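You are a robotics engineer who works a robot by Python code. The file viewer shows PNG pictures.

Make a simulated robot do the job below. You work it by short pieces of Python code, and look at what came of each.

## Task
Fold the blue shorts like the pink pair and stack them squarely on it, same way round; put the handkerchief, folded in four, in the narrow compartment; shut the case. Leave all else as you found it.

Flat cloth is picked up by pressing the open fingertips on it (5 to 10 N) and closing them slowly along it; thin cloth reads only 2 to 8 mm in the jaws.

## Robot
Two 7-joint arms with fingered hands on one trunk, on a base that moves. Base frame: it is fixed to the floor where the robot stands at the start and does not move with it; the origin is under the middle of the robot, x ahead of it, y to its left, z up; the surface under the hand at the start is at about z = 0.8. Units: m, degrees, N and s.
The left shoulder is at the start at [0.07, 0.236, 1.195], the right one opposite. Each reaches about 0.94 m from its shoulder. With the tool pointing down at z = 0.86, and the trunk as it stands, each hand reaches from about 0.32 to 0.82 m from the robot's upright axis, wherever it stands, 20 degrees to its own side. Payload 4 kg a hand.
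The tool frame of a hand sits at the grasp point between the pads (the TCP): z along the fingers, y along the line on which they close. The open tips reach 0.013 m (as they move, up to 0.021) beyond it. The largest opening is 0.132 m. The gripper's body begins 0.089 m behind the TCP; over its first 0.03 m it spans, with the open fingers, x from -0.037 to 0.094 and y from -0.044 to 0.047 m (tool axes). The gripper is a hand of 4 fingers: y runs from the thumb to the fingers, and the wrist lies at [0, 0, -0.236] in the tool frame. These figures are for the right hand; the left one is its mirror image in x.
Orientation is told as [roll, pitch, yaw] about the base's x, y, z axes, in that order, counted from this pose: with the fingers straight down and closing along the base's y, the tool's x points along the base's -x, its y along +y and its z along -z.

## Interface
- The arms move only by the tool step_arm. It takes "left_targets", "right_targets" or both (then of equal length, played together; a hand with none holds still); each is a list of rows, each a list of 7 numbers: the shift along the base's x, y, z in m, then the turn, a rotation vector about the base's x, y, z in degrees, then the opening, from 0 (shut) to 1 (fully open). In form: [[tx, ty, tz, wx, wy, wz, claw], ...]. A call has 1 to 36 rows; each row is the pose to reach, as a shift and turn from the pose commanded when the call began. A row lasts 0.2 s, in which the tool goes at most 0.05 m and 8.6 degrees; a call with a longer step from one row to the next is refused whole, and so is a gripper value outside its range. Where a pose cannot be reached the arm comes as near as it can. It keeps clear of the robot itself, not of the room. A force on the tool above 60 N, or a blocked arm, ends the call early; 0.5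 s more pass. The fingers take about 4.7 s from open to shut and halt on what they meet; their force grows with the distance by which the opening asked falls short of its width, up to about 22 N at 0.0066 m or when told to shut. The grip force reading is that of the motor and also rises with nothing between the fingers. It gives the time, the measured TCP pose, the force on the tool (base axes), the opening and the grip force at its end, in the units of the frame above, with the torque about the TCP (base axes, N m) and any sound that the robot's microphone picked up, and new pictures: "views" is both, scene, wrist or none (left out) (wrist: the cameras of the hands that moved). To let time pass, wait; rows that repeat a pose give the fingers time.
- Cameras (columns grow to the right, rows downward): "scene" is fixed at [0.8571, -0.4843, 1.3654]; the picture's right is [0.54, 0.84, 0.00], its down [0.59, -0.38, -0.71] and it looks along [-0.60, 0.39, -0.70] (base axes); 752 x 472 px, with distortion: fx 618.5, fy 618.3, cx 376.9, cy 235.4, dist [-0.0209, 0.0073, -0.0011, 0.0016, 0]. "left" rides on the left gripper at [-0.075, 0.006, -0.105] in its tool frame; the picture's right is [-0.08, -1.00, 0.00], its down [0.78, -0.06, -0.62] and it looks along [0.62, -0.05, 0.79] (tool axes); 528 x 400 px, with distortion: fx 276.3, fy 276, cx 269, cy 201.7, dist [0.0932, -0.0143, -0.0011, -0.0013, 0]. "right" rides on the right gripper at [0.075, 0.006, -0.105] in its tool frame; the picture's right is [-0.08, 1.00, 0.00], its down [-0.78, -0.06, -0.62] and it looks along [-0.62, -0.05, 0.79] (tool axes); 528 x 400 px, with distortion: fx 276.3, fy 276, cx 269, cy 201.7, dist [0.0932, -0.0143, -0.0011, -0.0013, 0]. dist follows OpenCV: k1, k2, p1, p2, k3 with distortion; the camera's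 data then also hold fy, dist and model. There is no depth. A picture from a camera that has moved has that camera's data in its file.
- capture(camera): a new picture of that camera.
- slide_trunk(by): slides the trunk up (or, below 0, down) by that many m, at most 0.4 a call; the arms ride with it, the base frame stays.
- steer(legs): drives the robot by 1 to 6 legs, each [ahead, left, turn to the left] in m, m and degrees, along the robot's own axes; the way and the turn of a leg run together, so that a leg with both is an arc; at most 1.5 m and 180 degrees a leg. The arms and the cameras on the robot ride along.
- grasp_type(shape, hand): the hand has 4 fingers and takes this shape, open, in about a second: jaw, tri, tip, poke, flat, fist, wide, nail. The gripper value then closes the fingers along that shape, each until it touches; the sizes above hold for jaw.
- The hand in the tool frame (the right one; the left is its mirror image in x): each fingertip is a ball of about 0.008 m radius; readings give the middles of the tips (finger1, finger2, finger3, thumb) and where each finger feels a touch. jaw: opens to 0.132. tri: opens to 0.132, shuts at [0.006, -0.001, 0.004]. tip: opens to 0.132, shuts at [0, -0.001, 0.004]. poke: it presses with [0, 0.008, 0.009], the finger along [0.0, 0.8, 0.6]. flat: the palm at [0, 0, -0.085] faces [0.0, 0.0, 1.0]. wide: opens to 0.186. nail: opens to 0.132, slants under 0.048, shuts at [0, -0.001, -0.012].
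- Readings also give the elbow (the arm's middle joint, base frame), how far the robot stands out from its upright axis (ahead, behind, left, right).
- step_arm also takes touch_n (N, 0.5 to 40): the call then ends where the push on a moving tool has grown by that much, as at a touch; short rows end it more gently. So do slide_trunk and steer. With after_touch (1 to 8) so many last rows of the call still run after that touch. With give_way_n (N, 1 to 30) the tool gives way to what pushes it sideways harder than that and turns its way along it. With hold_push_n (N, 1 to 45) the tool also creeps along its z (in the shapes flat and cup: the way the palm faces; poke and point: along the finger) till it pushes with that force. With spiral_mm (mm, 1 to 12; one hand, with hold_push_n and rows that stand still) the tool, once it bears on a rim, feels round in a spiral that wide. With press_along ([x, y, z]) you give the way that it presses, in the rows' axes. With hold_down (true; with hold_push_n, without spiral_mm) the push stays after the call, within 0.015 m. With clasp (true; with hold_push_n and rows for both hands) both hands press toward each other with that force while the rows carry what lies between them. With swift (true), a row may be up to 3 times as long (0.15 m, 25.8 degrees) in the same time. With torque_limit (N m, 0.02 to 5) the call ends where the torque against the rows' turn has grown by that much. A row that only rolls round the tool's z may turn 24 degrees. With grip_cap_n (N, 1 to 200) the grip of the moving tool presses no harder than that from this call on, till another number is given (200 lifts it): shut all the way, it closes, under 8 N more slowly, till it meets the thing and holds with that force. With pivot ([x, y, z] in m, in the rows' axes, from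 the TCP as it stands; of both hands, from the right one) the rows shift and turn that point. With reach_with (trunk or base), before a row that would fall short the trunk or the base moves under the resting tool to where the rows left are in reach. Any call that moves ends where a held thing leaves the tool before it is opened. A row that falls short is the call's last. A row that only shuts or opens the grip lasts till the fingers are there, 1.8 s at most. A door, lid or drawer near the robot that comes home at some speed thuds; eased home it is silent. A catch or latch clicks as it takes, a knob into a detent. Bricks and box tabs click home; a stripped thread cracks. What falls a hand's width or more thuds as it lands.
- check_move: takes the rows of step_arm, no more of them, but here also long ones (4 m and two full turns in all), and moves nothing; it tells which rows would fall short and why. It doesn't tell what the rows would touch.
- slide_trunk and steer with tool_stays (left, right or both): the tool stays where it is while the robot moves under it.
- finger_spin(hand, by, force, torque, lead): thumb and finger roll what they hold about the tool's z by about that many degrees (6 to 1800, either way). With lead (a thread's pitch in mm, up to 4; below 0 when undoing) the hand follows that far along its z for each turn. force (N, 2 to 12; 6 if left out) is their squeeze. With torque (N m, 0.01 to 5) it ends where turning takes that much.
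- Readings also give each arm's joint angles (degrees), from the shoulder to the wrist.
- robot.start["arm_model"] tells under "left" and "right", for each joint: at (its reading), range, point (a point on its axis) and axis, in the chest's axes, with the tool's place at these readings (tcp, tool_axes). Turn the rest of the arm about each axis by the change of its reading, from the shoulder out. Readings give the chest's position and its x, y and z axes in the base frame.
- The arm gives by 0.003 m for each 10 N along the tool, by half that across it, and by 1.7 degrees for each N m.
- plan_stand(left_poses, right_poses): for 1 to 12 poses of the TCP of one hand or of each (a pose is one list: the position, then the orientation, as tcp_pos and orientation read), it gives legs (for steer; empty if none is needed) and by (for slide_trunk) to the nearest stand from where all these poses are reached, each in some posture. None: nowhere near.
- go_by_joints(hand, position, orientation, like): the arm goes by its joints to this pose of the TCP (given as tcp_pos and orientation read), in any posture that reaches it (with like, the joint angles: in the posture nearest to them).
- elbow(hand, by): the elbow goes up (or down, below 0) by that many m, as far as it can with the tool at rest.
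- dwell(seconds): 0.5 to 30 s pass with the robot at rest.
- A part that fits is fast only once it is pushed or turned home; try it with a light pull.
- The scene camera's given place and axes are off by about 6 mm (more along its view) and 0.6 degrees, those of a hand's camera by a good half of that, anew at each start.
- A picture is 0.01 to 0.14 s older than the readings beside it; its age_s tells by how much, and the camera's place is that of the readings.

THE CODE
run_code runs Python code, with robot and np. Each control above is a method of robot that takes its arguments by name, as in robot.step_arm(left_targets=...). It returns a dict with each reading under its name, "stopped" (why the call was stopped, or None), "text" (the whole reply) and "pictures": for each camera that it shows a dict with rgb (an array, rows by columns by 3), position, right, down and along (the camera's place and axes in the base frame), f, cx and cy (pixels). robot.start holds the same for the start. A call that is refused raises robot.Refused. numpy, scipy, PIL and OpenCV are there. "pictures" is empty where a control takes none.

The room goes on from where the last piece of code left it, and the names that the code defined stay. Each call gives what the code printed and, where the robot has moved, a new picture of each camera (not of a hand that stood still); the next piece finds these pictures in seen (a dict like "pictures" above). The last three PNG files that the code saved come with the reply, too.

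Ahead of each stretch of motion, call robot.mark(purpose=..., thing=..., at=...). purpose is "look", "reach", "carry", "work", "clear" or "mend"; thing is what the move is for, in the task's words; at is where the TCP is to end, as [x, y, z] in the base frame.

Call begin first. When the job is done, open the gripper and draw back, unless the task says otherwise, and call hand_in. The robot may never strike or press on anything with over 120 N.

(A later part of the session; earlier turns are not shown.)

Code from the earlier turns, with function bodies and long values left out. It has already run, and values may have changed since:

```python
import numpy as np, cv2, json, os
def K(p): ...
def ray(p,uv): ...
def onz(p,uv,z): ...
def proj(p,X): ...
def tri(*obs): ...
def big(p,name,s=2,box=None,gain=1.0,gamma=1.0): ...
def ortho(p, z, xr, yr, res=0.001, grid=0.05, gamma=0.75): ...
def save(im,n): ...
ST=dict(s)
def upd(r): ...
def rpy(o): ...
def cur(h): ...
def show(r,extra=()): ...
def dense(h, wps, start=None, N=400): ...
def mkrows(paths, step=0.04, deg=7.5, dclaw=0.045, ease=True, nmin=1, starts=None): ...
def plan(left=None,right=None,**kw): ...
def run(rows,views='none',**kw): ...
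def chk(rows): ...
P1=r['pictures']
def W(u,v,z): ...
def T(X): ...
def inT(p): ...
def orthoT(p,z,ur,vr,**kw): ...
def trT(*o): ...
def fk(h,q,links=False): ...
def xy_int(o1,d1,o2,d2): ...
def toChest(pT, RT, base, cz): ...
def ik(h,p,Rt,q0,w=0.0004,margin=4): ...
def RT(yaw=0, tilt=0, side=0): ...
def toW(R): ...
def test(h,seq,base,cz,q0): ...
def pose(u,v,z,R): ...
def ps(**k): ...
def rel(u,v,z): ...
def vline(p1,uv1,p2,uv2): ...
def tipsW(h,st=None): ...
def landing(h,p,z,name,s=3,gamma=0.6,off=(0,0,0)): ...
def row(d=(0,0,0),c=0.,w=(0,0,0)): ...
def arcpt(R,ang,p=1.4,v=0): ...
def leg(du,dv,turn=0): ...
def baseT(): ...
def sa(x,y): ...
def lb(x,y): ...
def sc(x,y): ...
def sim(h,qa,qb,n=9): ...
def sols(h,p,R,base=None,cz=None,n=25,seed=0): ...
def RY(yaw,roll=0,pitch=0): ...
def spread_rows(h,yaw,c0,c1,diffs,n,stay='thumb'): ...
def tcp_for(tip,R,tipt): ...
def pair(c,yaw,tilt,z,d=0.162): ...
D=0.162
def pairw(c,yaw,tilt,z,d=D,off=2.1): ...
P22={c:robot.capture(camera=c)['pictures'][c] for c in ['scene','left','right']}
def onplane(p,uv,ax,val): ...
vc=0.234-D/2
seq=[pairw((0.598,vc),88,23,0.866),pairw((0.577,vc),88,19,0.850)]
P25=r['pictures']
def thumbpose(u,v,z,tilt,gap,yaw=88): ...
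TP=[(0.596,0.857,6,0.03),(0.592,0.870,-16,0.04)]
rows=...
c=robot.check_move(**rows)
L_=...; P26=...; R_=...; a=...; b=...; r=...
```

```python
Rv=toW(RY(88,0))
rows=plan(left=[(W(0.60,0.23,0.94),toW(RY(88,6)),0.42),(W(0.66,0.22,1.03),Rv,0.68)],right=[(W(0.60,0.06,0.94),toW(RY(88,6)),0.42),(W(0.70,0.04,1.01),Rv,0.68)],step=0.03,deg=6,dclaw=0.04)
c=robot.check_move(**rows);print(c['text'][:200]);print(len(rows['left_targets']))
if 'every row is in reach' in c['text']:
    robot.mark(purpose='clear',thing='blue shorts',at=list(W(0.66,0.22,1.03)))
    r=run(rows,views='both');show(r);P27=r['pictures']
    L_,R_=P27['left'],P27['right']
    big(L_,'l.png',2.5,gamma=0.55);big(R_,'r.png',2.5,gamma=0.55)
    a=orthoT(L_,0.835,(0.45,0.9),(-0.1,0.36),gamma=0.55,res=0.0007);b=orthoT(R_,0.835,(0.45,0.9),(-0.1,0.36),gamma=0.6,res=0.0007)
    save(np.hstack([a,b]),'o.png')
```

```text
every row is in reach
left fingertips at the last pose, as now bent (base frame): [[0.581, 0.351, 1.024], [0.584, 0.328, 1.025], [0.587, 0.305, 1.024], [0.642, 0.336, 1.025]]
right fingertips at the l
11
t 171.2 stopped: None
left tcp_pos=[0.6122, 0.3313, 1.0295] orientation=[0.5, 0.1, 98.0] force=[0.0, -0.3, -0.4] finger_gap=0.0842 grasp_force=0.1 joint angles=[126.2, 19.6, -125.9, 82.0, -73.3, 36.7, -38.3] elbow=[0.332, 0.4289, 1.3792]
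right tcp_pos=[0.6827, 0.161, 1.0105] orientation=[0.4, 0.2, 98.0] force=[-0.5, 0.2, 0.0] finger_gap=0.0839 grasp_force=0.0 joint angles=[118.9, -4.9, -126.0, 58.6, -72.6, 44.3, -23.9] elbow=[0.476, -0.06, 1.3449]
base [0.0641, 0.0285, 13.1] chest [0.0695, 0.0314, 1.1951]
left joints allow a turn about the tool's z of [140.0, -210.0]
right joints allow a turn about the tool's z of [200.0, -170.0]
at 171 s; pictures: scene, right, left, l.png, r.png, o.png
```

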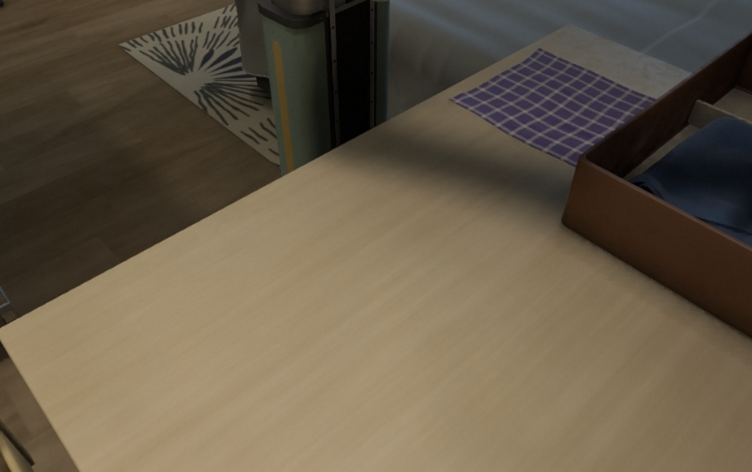

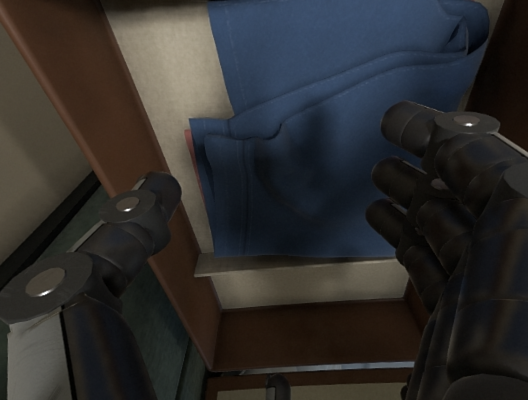

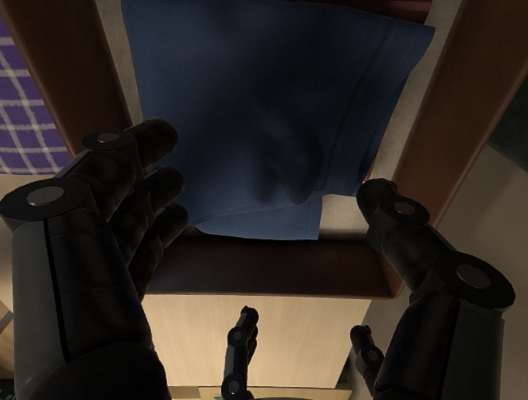

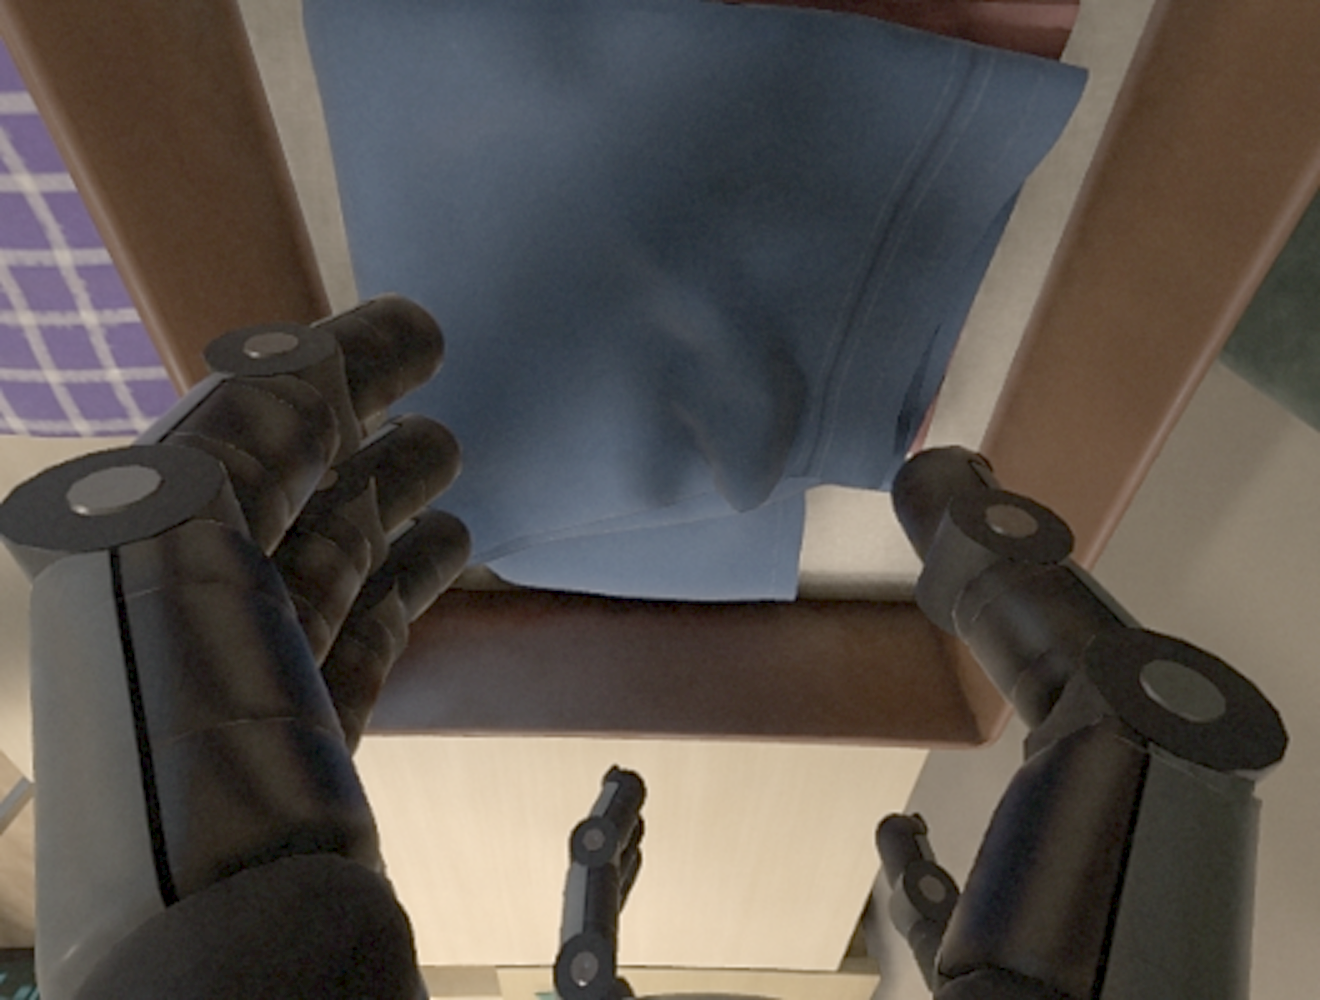

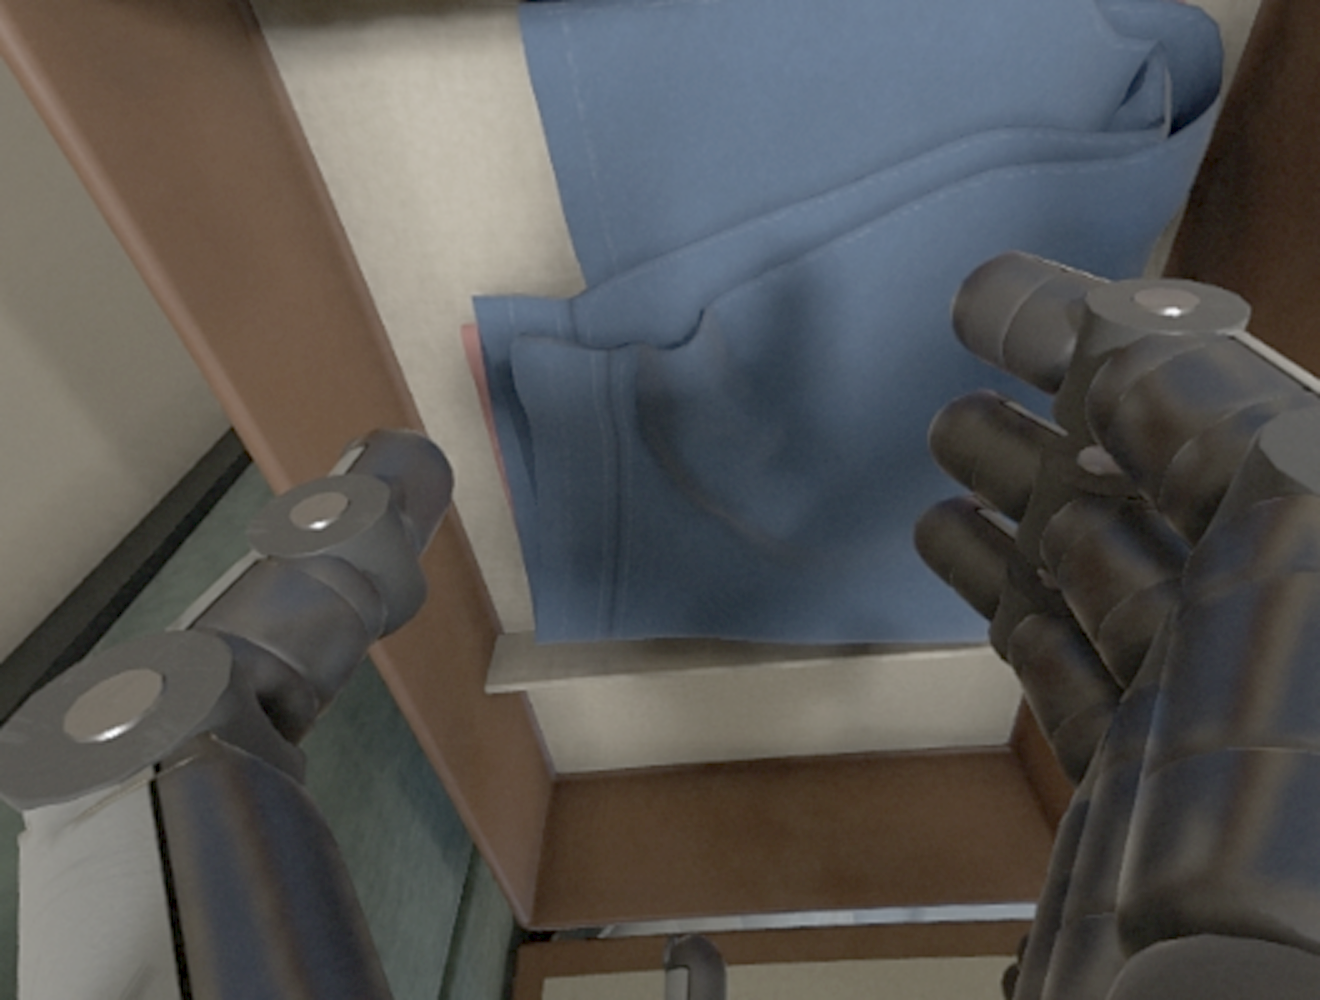

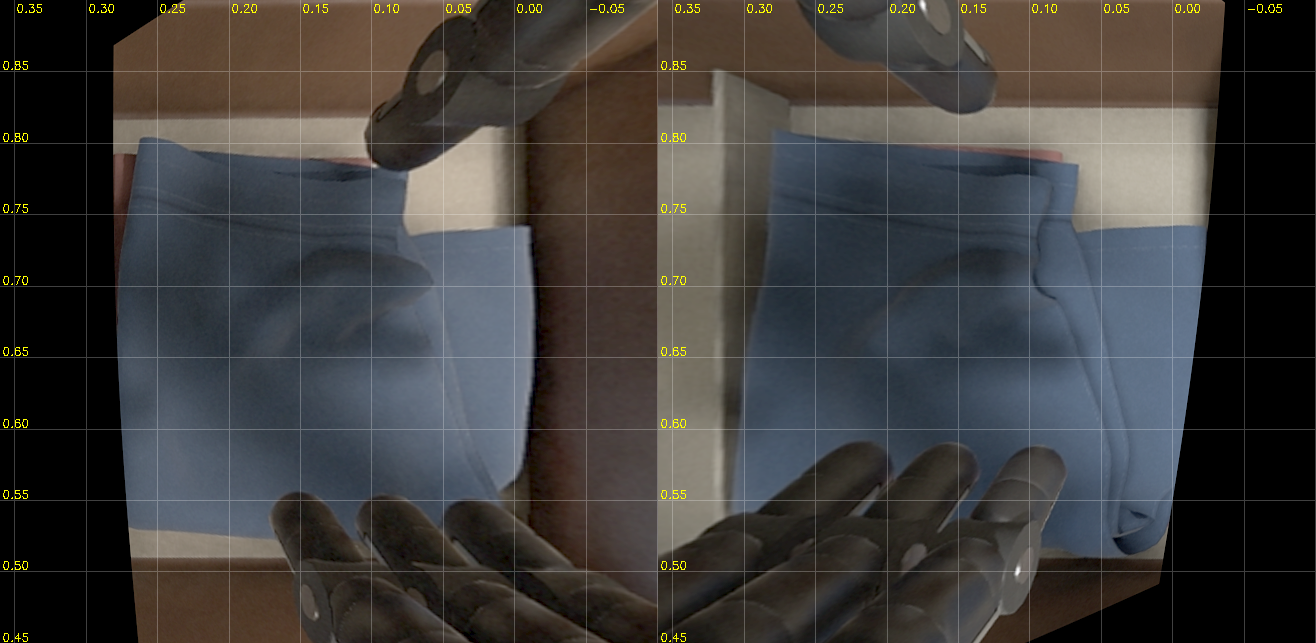

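```python
L_,R_=P27['left'],P27['right']
print('hump edge',trT((L_,(300,204)),(R_,(277,134))))
print('hump edge2',trT((L_,(289,198)),(R_,(283,124))))
print('waist left corner',trT((L_,(435,27)),(R_,(214,257))))
print('hem corner',trT((L_,(318,240)),(R_,(209,2))))
print('hem/waist crossing',trT((L_,(322,195)),(R_,(234,116))))
print('fold right',trT((P27['scene'],(633,183)),(P26['right'],(322,70))))
big(L_,'l.png',6,box=(180,90,400,260),gamma=0.5);big(R_,'r.png',5,box=(170,20,400,270),gamma=0.55)
big(P27['scene'],'s.png',6,box=(600,80,752,260),gamma=0.5)
```

```text
hump edge (array([0.6993, 0.0807, 0.8639]), [np.float64(3.0), np.float64(3.8)])
hump edge2 (array([0.6896, 0.0776, 0.848 ]), [np.float64(0.5), np.float64(0.7)])
waist left corner (array([0.801 , 0.2638, 0.8472]), [np.float64(4.6), np.float64(2.4)])
hem corner (array([ 0.7437, -0.0222,  0.824 ]), [np.float64(1.5), np.float64(2.7)])
hem/waist crossing (array([0.738 , 0.0706, 0.8293]), [np.float64(0.8), np.float64(1.0)])
fold right (array([0.5338, 0.0212, 0.8677]), [np.float64(1.0), np.float64(3.2)])
at 171 s; pictures: l.png, r.png, s.png
```

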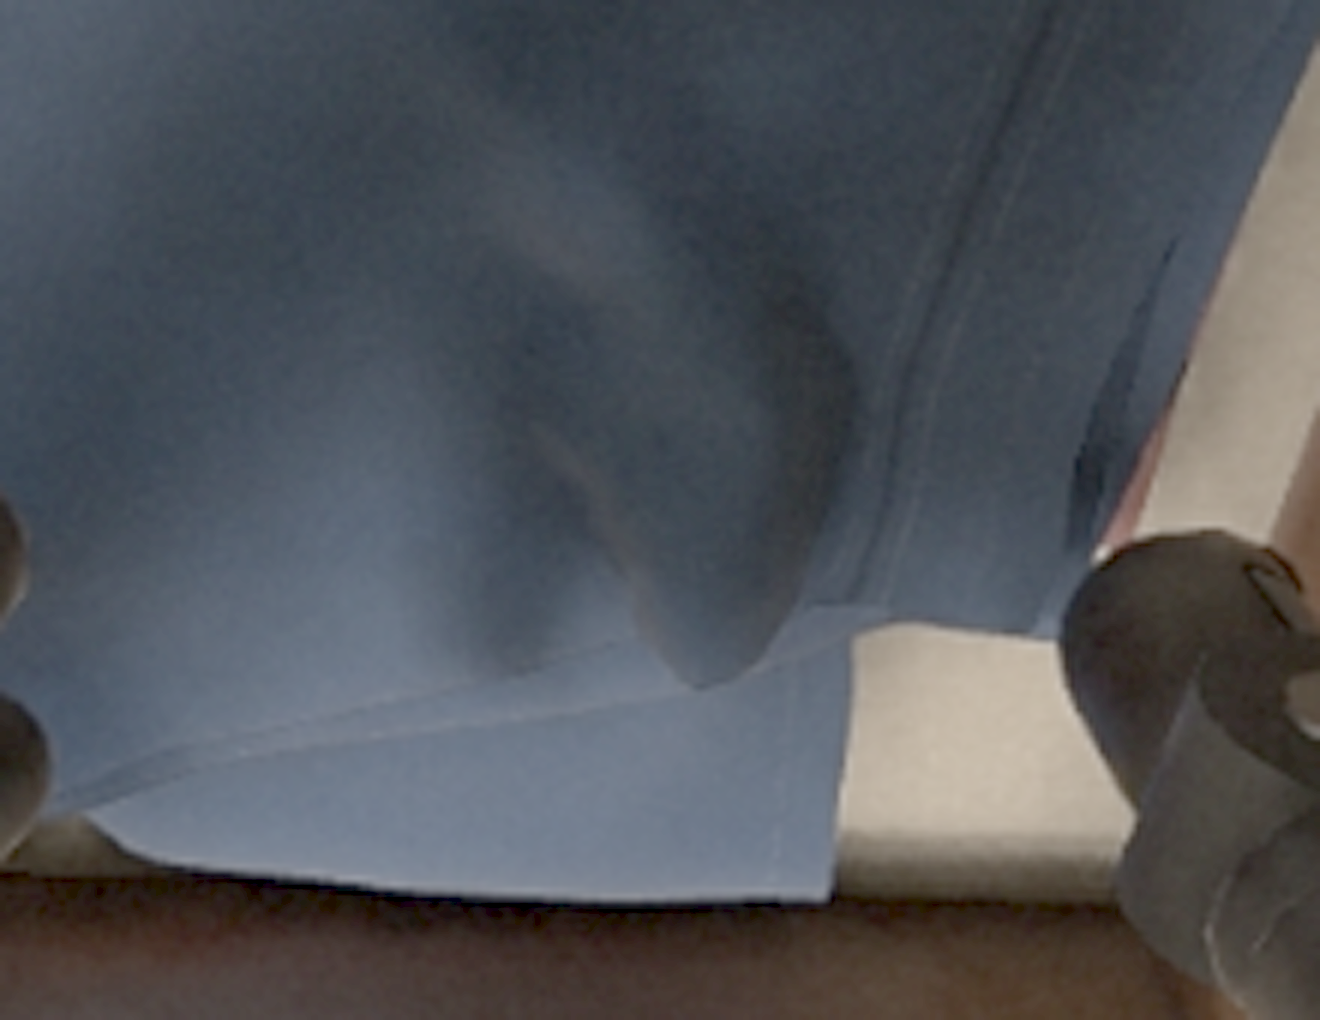

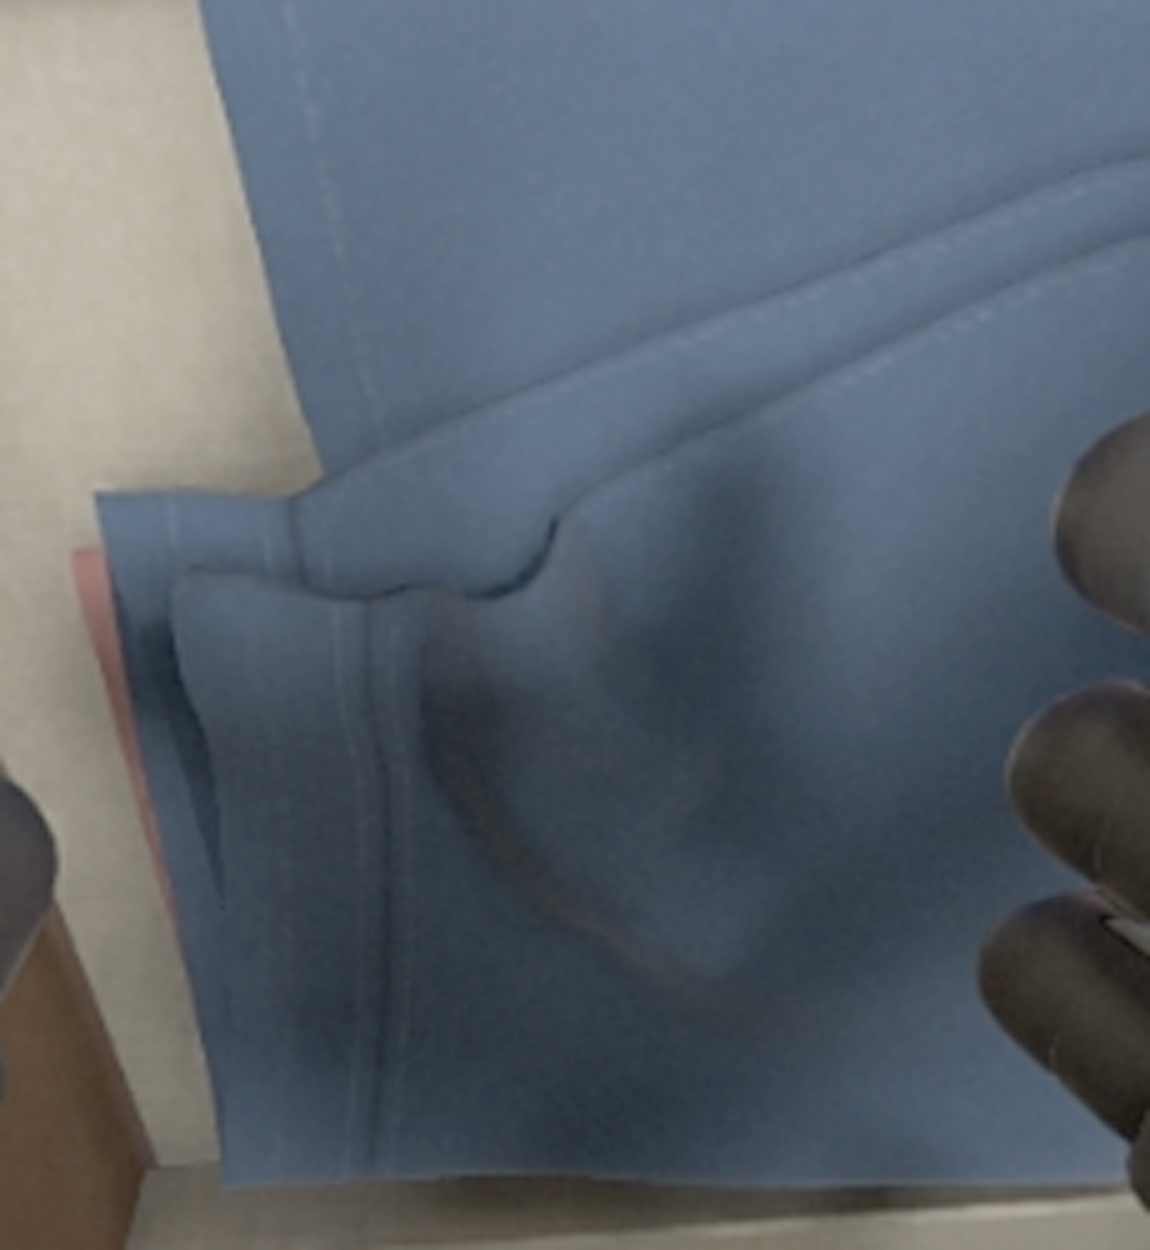

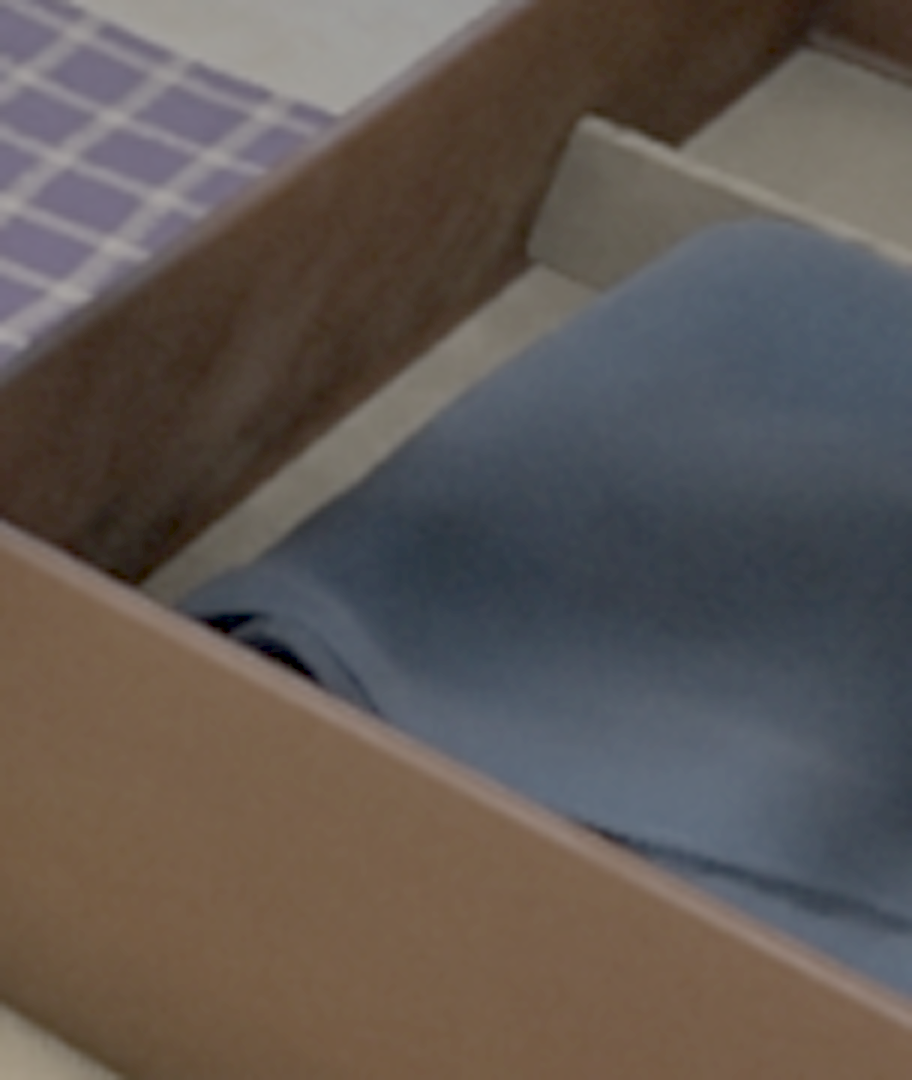

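```python
S=P27['scene']
a=orthoT(S,0.803,(0.13,0.5),(0.02,0.39),gamma=0.6,res=0.0006);b=orthoT(P22['right'],0.803,(0.13,0.5),(0.02,0.39),gamma=0.6,res=0.0006)
save(np.hstack([a,b]),'o.png')
for uv in [(451,100),(540,48.5)]: print(T(onz(S,uv,0.803)).round(3))
qL=np.array(ST['left_joint angles']);qR=np.array(ST['right_joint angles'])
for b in [(-0.20,0.03,3),(-0.20,0.08,12)]:
    print(b)
    sq=[(0.3125,0.815,0),(0.33,0.93,15),(0.39,0.93,35),(0.26,0.825,42)]
    test('left',[((u,0.283,z),RY(90,-t)) for u,z,t in sq],b,1.195,qL)
    q=test('right',[((u,0.122,z),RY(90,-t)) for u,z,t in sq]+[((0.29,0.2,0.88),RY(45,0)),((0.29,0.2,0.815),RY(0,0)),((0.29,0.2,1.03),RY(0,0)),((0.36,0.2,1.05),RY(60,0))],b,1.195,qR)
for b in [(0.08,0.03,30),(0.10,0.03,25)]:
    print(b)
    test('right',[((0.62,0.374,1.04),RY(90,-10)),((0.74,0.374,0.95),RY(90,-30)),((0.66,0.374,0.86),RY(90,-35)),((0.62,0.374,0.83),RY(90,-40)),((0.62,0.374,0.88),RY(90,0))],b,1.195,q)
```

```text
[0.183 0.075 0.803]
[0.175 0.331 0.803]
(-0.2, 0.03, 3)
left [0.31 0.28 0.82] err 0.000 0.0 [ 109.   34. -132.  101.  -57.   10.  -28.] elbow [0.36 0.41 1.27]
left [0.33 0.28 0.93] err 0.000 0.0 [ 119.   43. -122.  115.  -65.    1.  -24.] elbow [0.31 0.46 1.31]
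left [0.39 0.28 0.93] err 0.000 0.0 [ 116.   46. -124.  118.  -54.  -23.  -27.] elbow [0.31 0.47 1.29]
left [0.26 0.28 0.82] err 0.000 0.0 [  99.   58. -134.  137.  -32.  -59.  -41.] elbow [0.27 0.52 1.2 ]
right [0.31 0.12 0.82] err 0.000 0.0 [ 102.   -6. -121.   79.  -60.   17.   -0.] elbow [ 0.41 -0.17  1.25]
right [0.33 0.12 0.93] err 0.000 0.0 [ 112.   -2. -111.   92.  -70.    7.    6.] elbow [ 0.39 -0.19  1.32]
right [0.39 0.12 0.93] err 0.000 0.0 [ 113.   -5. -117.   95.  -67.  -13.   12.] elbow [ 0.39 -0.18  1.32]
right [0.26 0.12 0.82] err 0.001 0.6 [ 101.  -19. -123.  108.  -80.  -32.   45.] elbow [ 0.38 -0.1   1.24]
right [0.29 0.2  0.88] err 0.000 0.0 [  99.  -15. -104.   67.  -78.   14.   40.] elbow [ 0.39 -0.12  1.24]
right [0.29 0.2  0.82] err 0.000 0.0 [  88.  -15. -102.   61.  -79.    4.   80.] elbow [ 0.39 -0.11  1.18]
right [0.29 0.2  1.03] err 0.000 0.0 [ 120.  -15. -106.   67.  -80.   36.   84.] elbow [ 0.35 -0.11  1.35]
right [0.36 0.2  1.05] err 0.006 2.9 [ 126.  -19. -124.   58.  -64.   52.   23.] elbow [ 0.34 -0.1   1.37]
(-0.2, 0.08, 12)
left [0.31 0.28 0.82] err 0.000 0.0 [ 105.   15. -126.   92.  -58.   14.  -26.] elbow [0.4  0.3  1.27]
left [0.33 0.28 0.93] err 0.000 0.0 [ 116.   24. -118.  107.  -62.    4.  -20.] elbow [0.37 0.35 1.33]
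left [0.39 0.28 0.93] err 0.000 0.0 [ 113.   25. -120.  110.  -52.  -20.  -21.] elbow [0.37 0.36 1.31]
left [0.26 0.28 0.82] err 0.000 0.0 [  99.   29. -128.  131.  -50.  -56.  -13.] elbow [0.38 0.39 1.22]
right [0.31 0.12 0.82] err 0.000 0.0 [ 105.   14. -124.   97.  -58.   11.    4.] elbow [ 0.4  -0.29  1.27]
right [0.33 0.12 0.93] err 0.000 0.0 [ 116.   17. -115.  109.  -69.    3.   12.] elbow [ 0.38 -0.31  1.33]
right [0.39 0.12 0.93] err 0.000 0.0 [ 116.   13. -121.  111.  -69.  -18.   18.] elbow [ 0.38 -0.28  1.33]
right [0.26 0.12 0.82] err 0.000 0.0 [ 106.  -13. -131.  123.  -80.  -33.   62.] elbow [ 0.39 -0.13  1.27]
right [0.29 0.2  0.88] err 0.000 0.0 [ 104.    6. -109.   91.  -72.   14.   52.] elbow [ 0.41 -0.24  1.27]
right [0.29 0.2  0.82] err 0.000 0.0 [  93.    6. -108.   87.  -73.    5.   93.] elbow [ 0.41 -0.24  1.21]
right [0.29 0.2  1.03] err 0.000 0.0 [ 119.    7. -104.   90.  -80.   29.   94.] elbow [ 0.37 -0.24  1.36]
right [0.36 0.2  1.05] err 0.000 0.0 [ 129.   -1. -125.   76.  -66.   46.   27.] elbow [ 0.35 -0.2   1.4 ]
(0.08, 0.03, 30)
right [0.62 0.37 1.04] err 0.000 0.0 [ 127.  -14. -136.   61.  -60.   47.   15.] elbow [ 0.34 -0.13  1.38]
right [0.74 0.37 0.95] err 0.000 0.0 [ 112.  -16. -143.   53.  -58.   22.   13.] elbow [ 0.38 -0.12  1.3 ]
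right [0.66 0.37 0.86] err 0.000 0.0 [ 107.  -19. -138.   66.  -62.    4.   27.] elbow [ 0.38 -0.1   1.27]
right [0.62 0.37 0.83] err 0.000 0.0 [  97.  -19. -128.   66.  -74.  -13.   28.] elbow [ 0.39 -0.1   1.22]
right [0.62 0.37 0.88] err 0.000 0.0 [ 101.  -12. -123.   44.  -71.   33.   -1.] elbow [ 0.4  -0.14  1.24]
(0.1, 0.03, 25)
right [0.62 0.37 1.04] err 0.001 0.6 [ 119.  -19. -118.   48.  -80.   35.   -1.] elbow [ 0.35 -0.09  1.34]
right [0.74 0.37 0.95] err 0.000 0.0 [  97.  -19. -104.   31.  -80.  -11.  -15.] elbow [ 0.38 -0.09  1.23]
right [0.66 0.37 0.86] err 0.000 0.0 [  91.  -18. -108.   54.  -80.  -23.    8.] elbow [ 0.39 -0.1   1.19]
right [0.62 0.37 0.83] err 0.003 2.2 [  89.  -19. -113.   62.  -80.  -28.   19.] elbow [ 0.39 -0.09  1.18]
right [0.62 0.37 0.88] err 0.002 0.8 [ 102.  -19. -127.   45.  -66.   37.    3.] elbow [ 0.38 -0.1   1.25]
at 171 s; pictures: o.png
```

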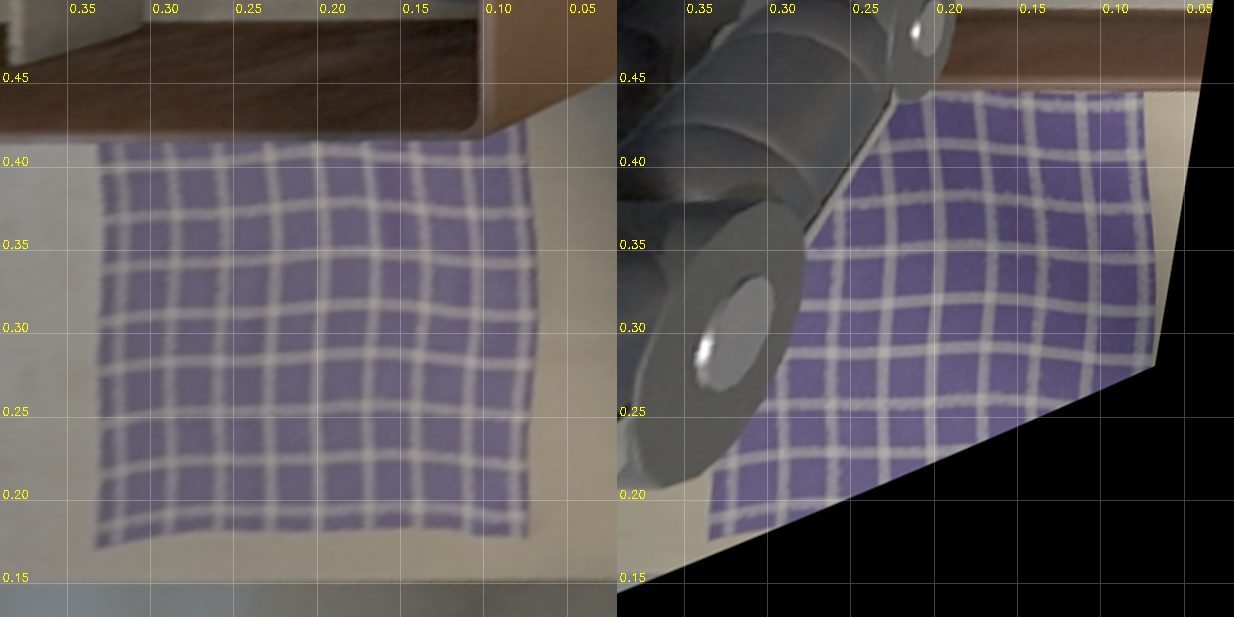

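```python
robot.mark(purpose='reach',thing='handkerchief',at=list(W(0.315,0.28,0.815)))
lg=leg(-0.268,0.06,9);print(lg)
r=robot.steer(legs=[lg]);upd(r);show(r);print(baseT())
P28={c:robot.capture(camera=c)['pictures'][c] for c in ['scene','left','right']}
for h in('left','right'):print(T(ST[h+'_tcp_pos']).round(3))
a=orthoT(P28['left'],0.803,(0.13,0.5),(0.02,0.39),gamma=0.6,res=0.0006);b=orthoT(P28['right'],0.803,(0.13,0.5),(0.02,0.39),gamma=0.6,res=0.0006)
save(np.hstack([a,b]),'o.png')
big(P28['right'],'r.png',2,gamma=0.6)
```

```text
[-0.25797552003416796, 0.09501529856875046, 9.0]
t 173.5 stopped: None
left tcp_pos=[0.2818, 0.4275, 1.0306] orientation=[0.3, 0.1, 107.2] force=[0.2, -0.3, -0.3] finger_gap=0.0881 grasp_force=0.0 joint angles=[126.3, 19.7, -125.9, 82.2, -73.3, 36.6, -38.2] elbow=[-0.0092, 0.4791, 1.379]
right tcp_pos=[0.3788, 0.2703, 1.0116] orientation=[0.3, 0.2, 107.1] force=[-0.2, 0.4, 0.4] finger_gap=0.0877 grasp_force=0.0 joint angles=[118.9, -4.8, -125.9, 58.8, -72.6, 44.1, -23.7] elbow=[0.2108, 0.0191, 1.3461]
base [-0.21, 0.0404, 22.3] chest [-0.2056, 0.044, 1.1952]
[-0.2    0.076 12.3  ]
[0.352 0.372 1.031]
[0.42  0.2   1.012]
at 174 s; pictures: scene, right, left, o.png, r.png
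```

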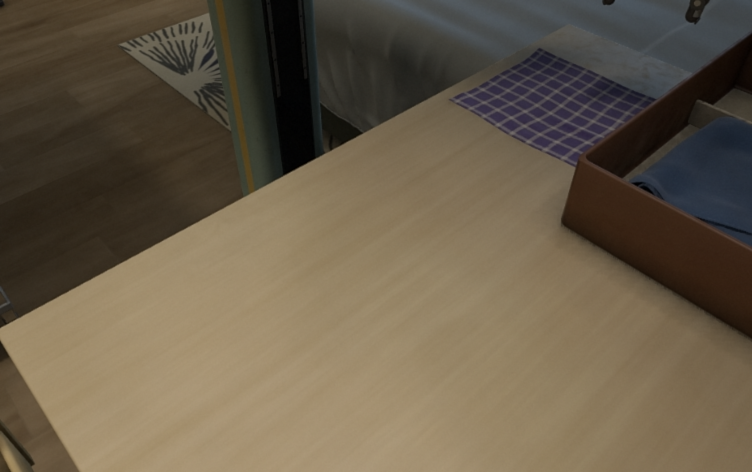

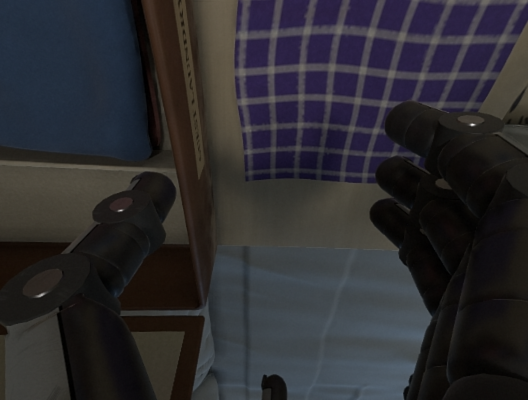

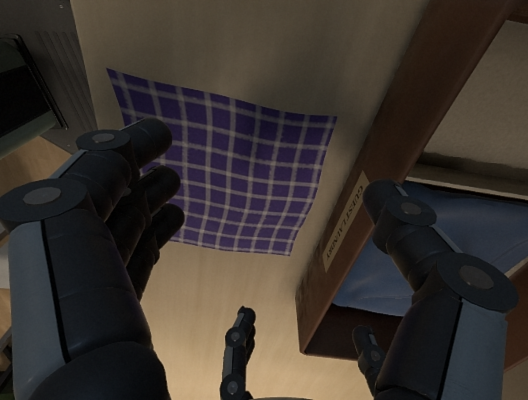

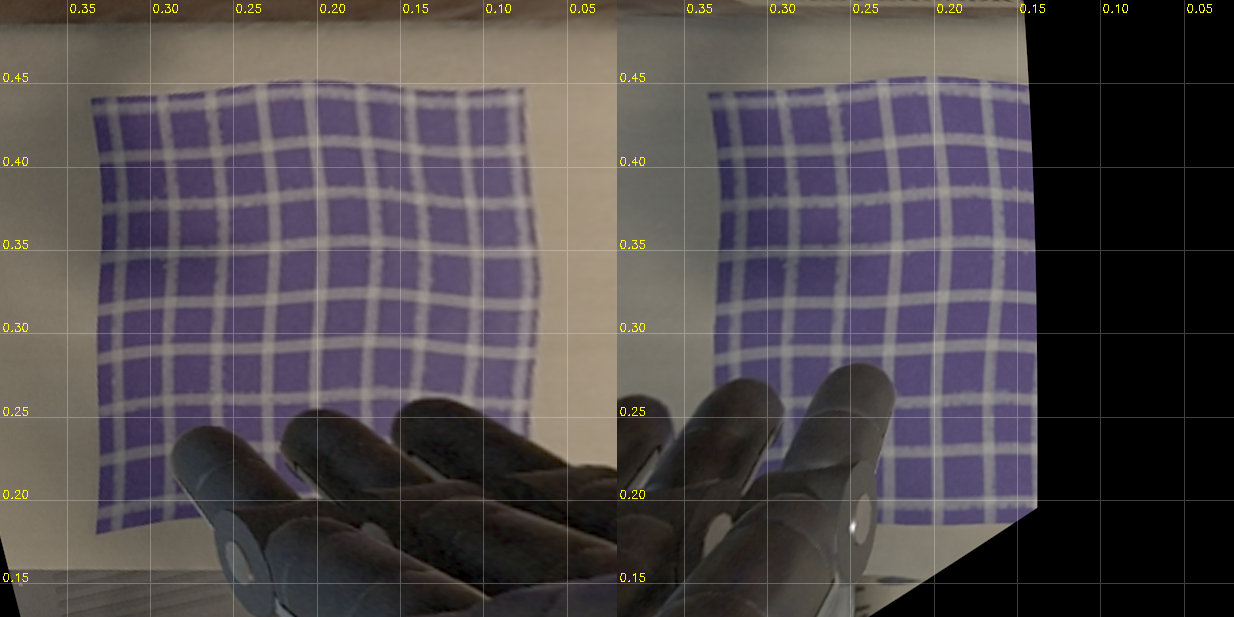

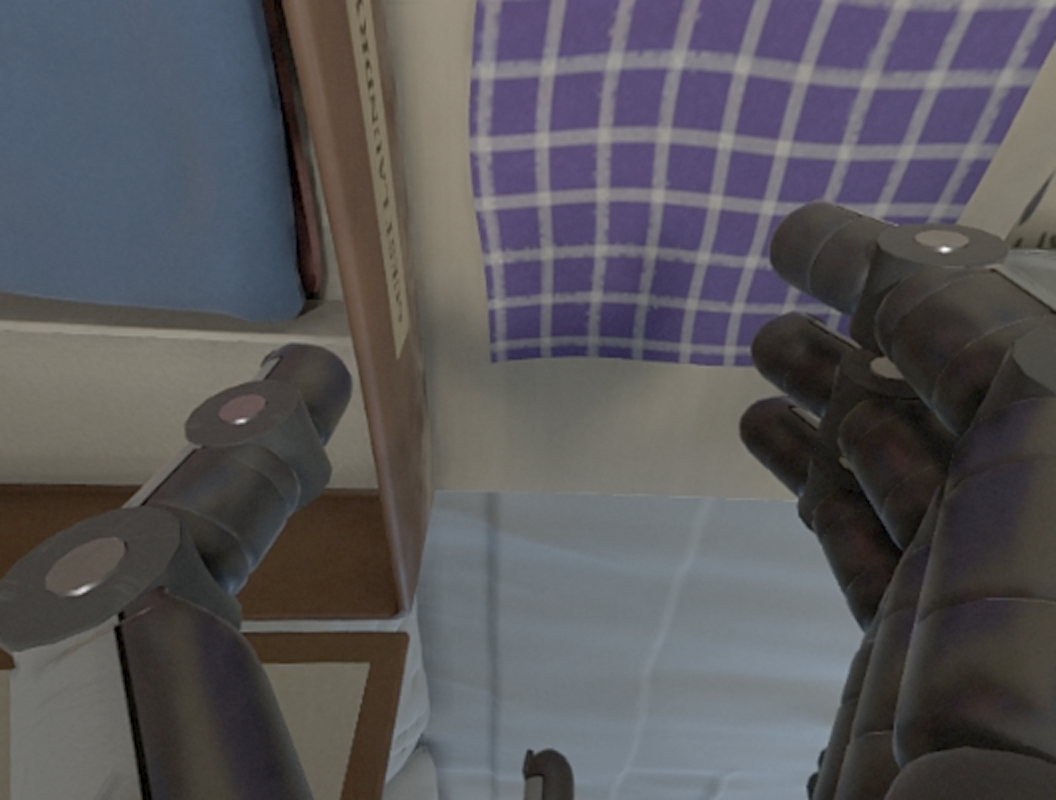

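```python
Rp=toW(RY(90,1.0))
rows=plan(left=[(W(0.325,0.305,0.90),Rp,0.64),(W(0.313,0.282,0.845),Rp,0.64),(W(0.313,0.282,0.822),Rp,0.64)],right=[(W(0.345,0.14,0.90),Rp,0.64),(W(0.3155,0.122,0.845),Rp,0.64),(W(0.3155,0.122,0.822),Rp,0.64)],step=0.032,deg=6,dclaw=0.04)
c=robot.check_move(**rows);print(c['text'][:200]);print(len(rows['left_targets']))
if 'every row is in reach' in c['text']:
    r=run(rows,views='both');show(r);P29=r['pictures']
    L_,R_=P29['left'],P29['right']
    landing('left',L_,0.804,'l.png',s=2);landing('right',R_,0.804,'r.png',s=2)
    a=orthoT(L_,0.803,(0.13,0.5),(0.02,0.39),gamma=0.6,res=0.0006);b=orthoT(R_,0.803,(0.13,0.5),(0.02,0.39),gamma=0.6,res=0.0006)
    save(np.hstack([a,b]),'o.png')
    print(np.array([T(t) for t in tipsW('left')]).round(3));print(np.array([T(t) for t in tipsW('right')]).round(3))
```

```text
every row is in reach
left fingertips at the last pose, as now bent (base frame): [[0.204, 0.345, 0.817], [0.209, 0.323, 0.816], [0.212, 0.3, 0.817], [0.313, 0.341, 0.817]]
right fingertips at the las
9
t 176.4 stopped: None
left tcp_pos=[0.2607, 0.3319, 0.8214] orientation=[1.1, 0.2, 99.9] force=[0.2, -0.5, -0.3] finger_gap=0.0832 grasp_force=0.1 joint angles=[105.6, 15.0, -125.1, 91.6, -58.9, 15.1, -26.7] elbow=[0.0499, 0.4731, 1.27]
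right tcp_pos=[0.2904, 0.1749, 0.8212] orientation=[0.7, -0.1, 100.1] force=[-0.4, 0.4, 0.1] finger_gap=0.0848 grasp_force=0.1 joint angles=[103.5, 15.5, -120.0, 97.3, -62.2, 10.1, 3.0] elbow=[0.282, -0.084, 1.26]
base [-0.21, 0.0403, 22.3] chest [-0.2045, 0.0433, 1.1952]
left joints allow a turn about the tool's z of [150.0, -210.0]
right joints allow a turn about the tool's z of [170.0, -190.0]
[[0.264 0.304 0.817]
 [0.264 0.281 0.818]
 [0.264 0.259 0.817]
 [0.365 0.281 0.816]]
[[0.265 0.099 0.817]
 [0.266 0.122 0.817]
 [0.266 0.145 0.817]
 [0.367 0.122 0.817]]
at 176 s; pictures: scene, right, left, l.png, r.png, o.png
```

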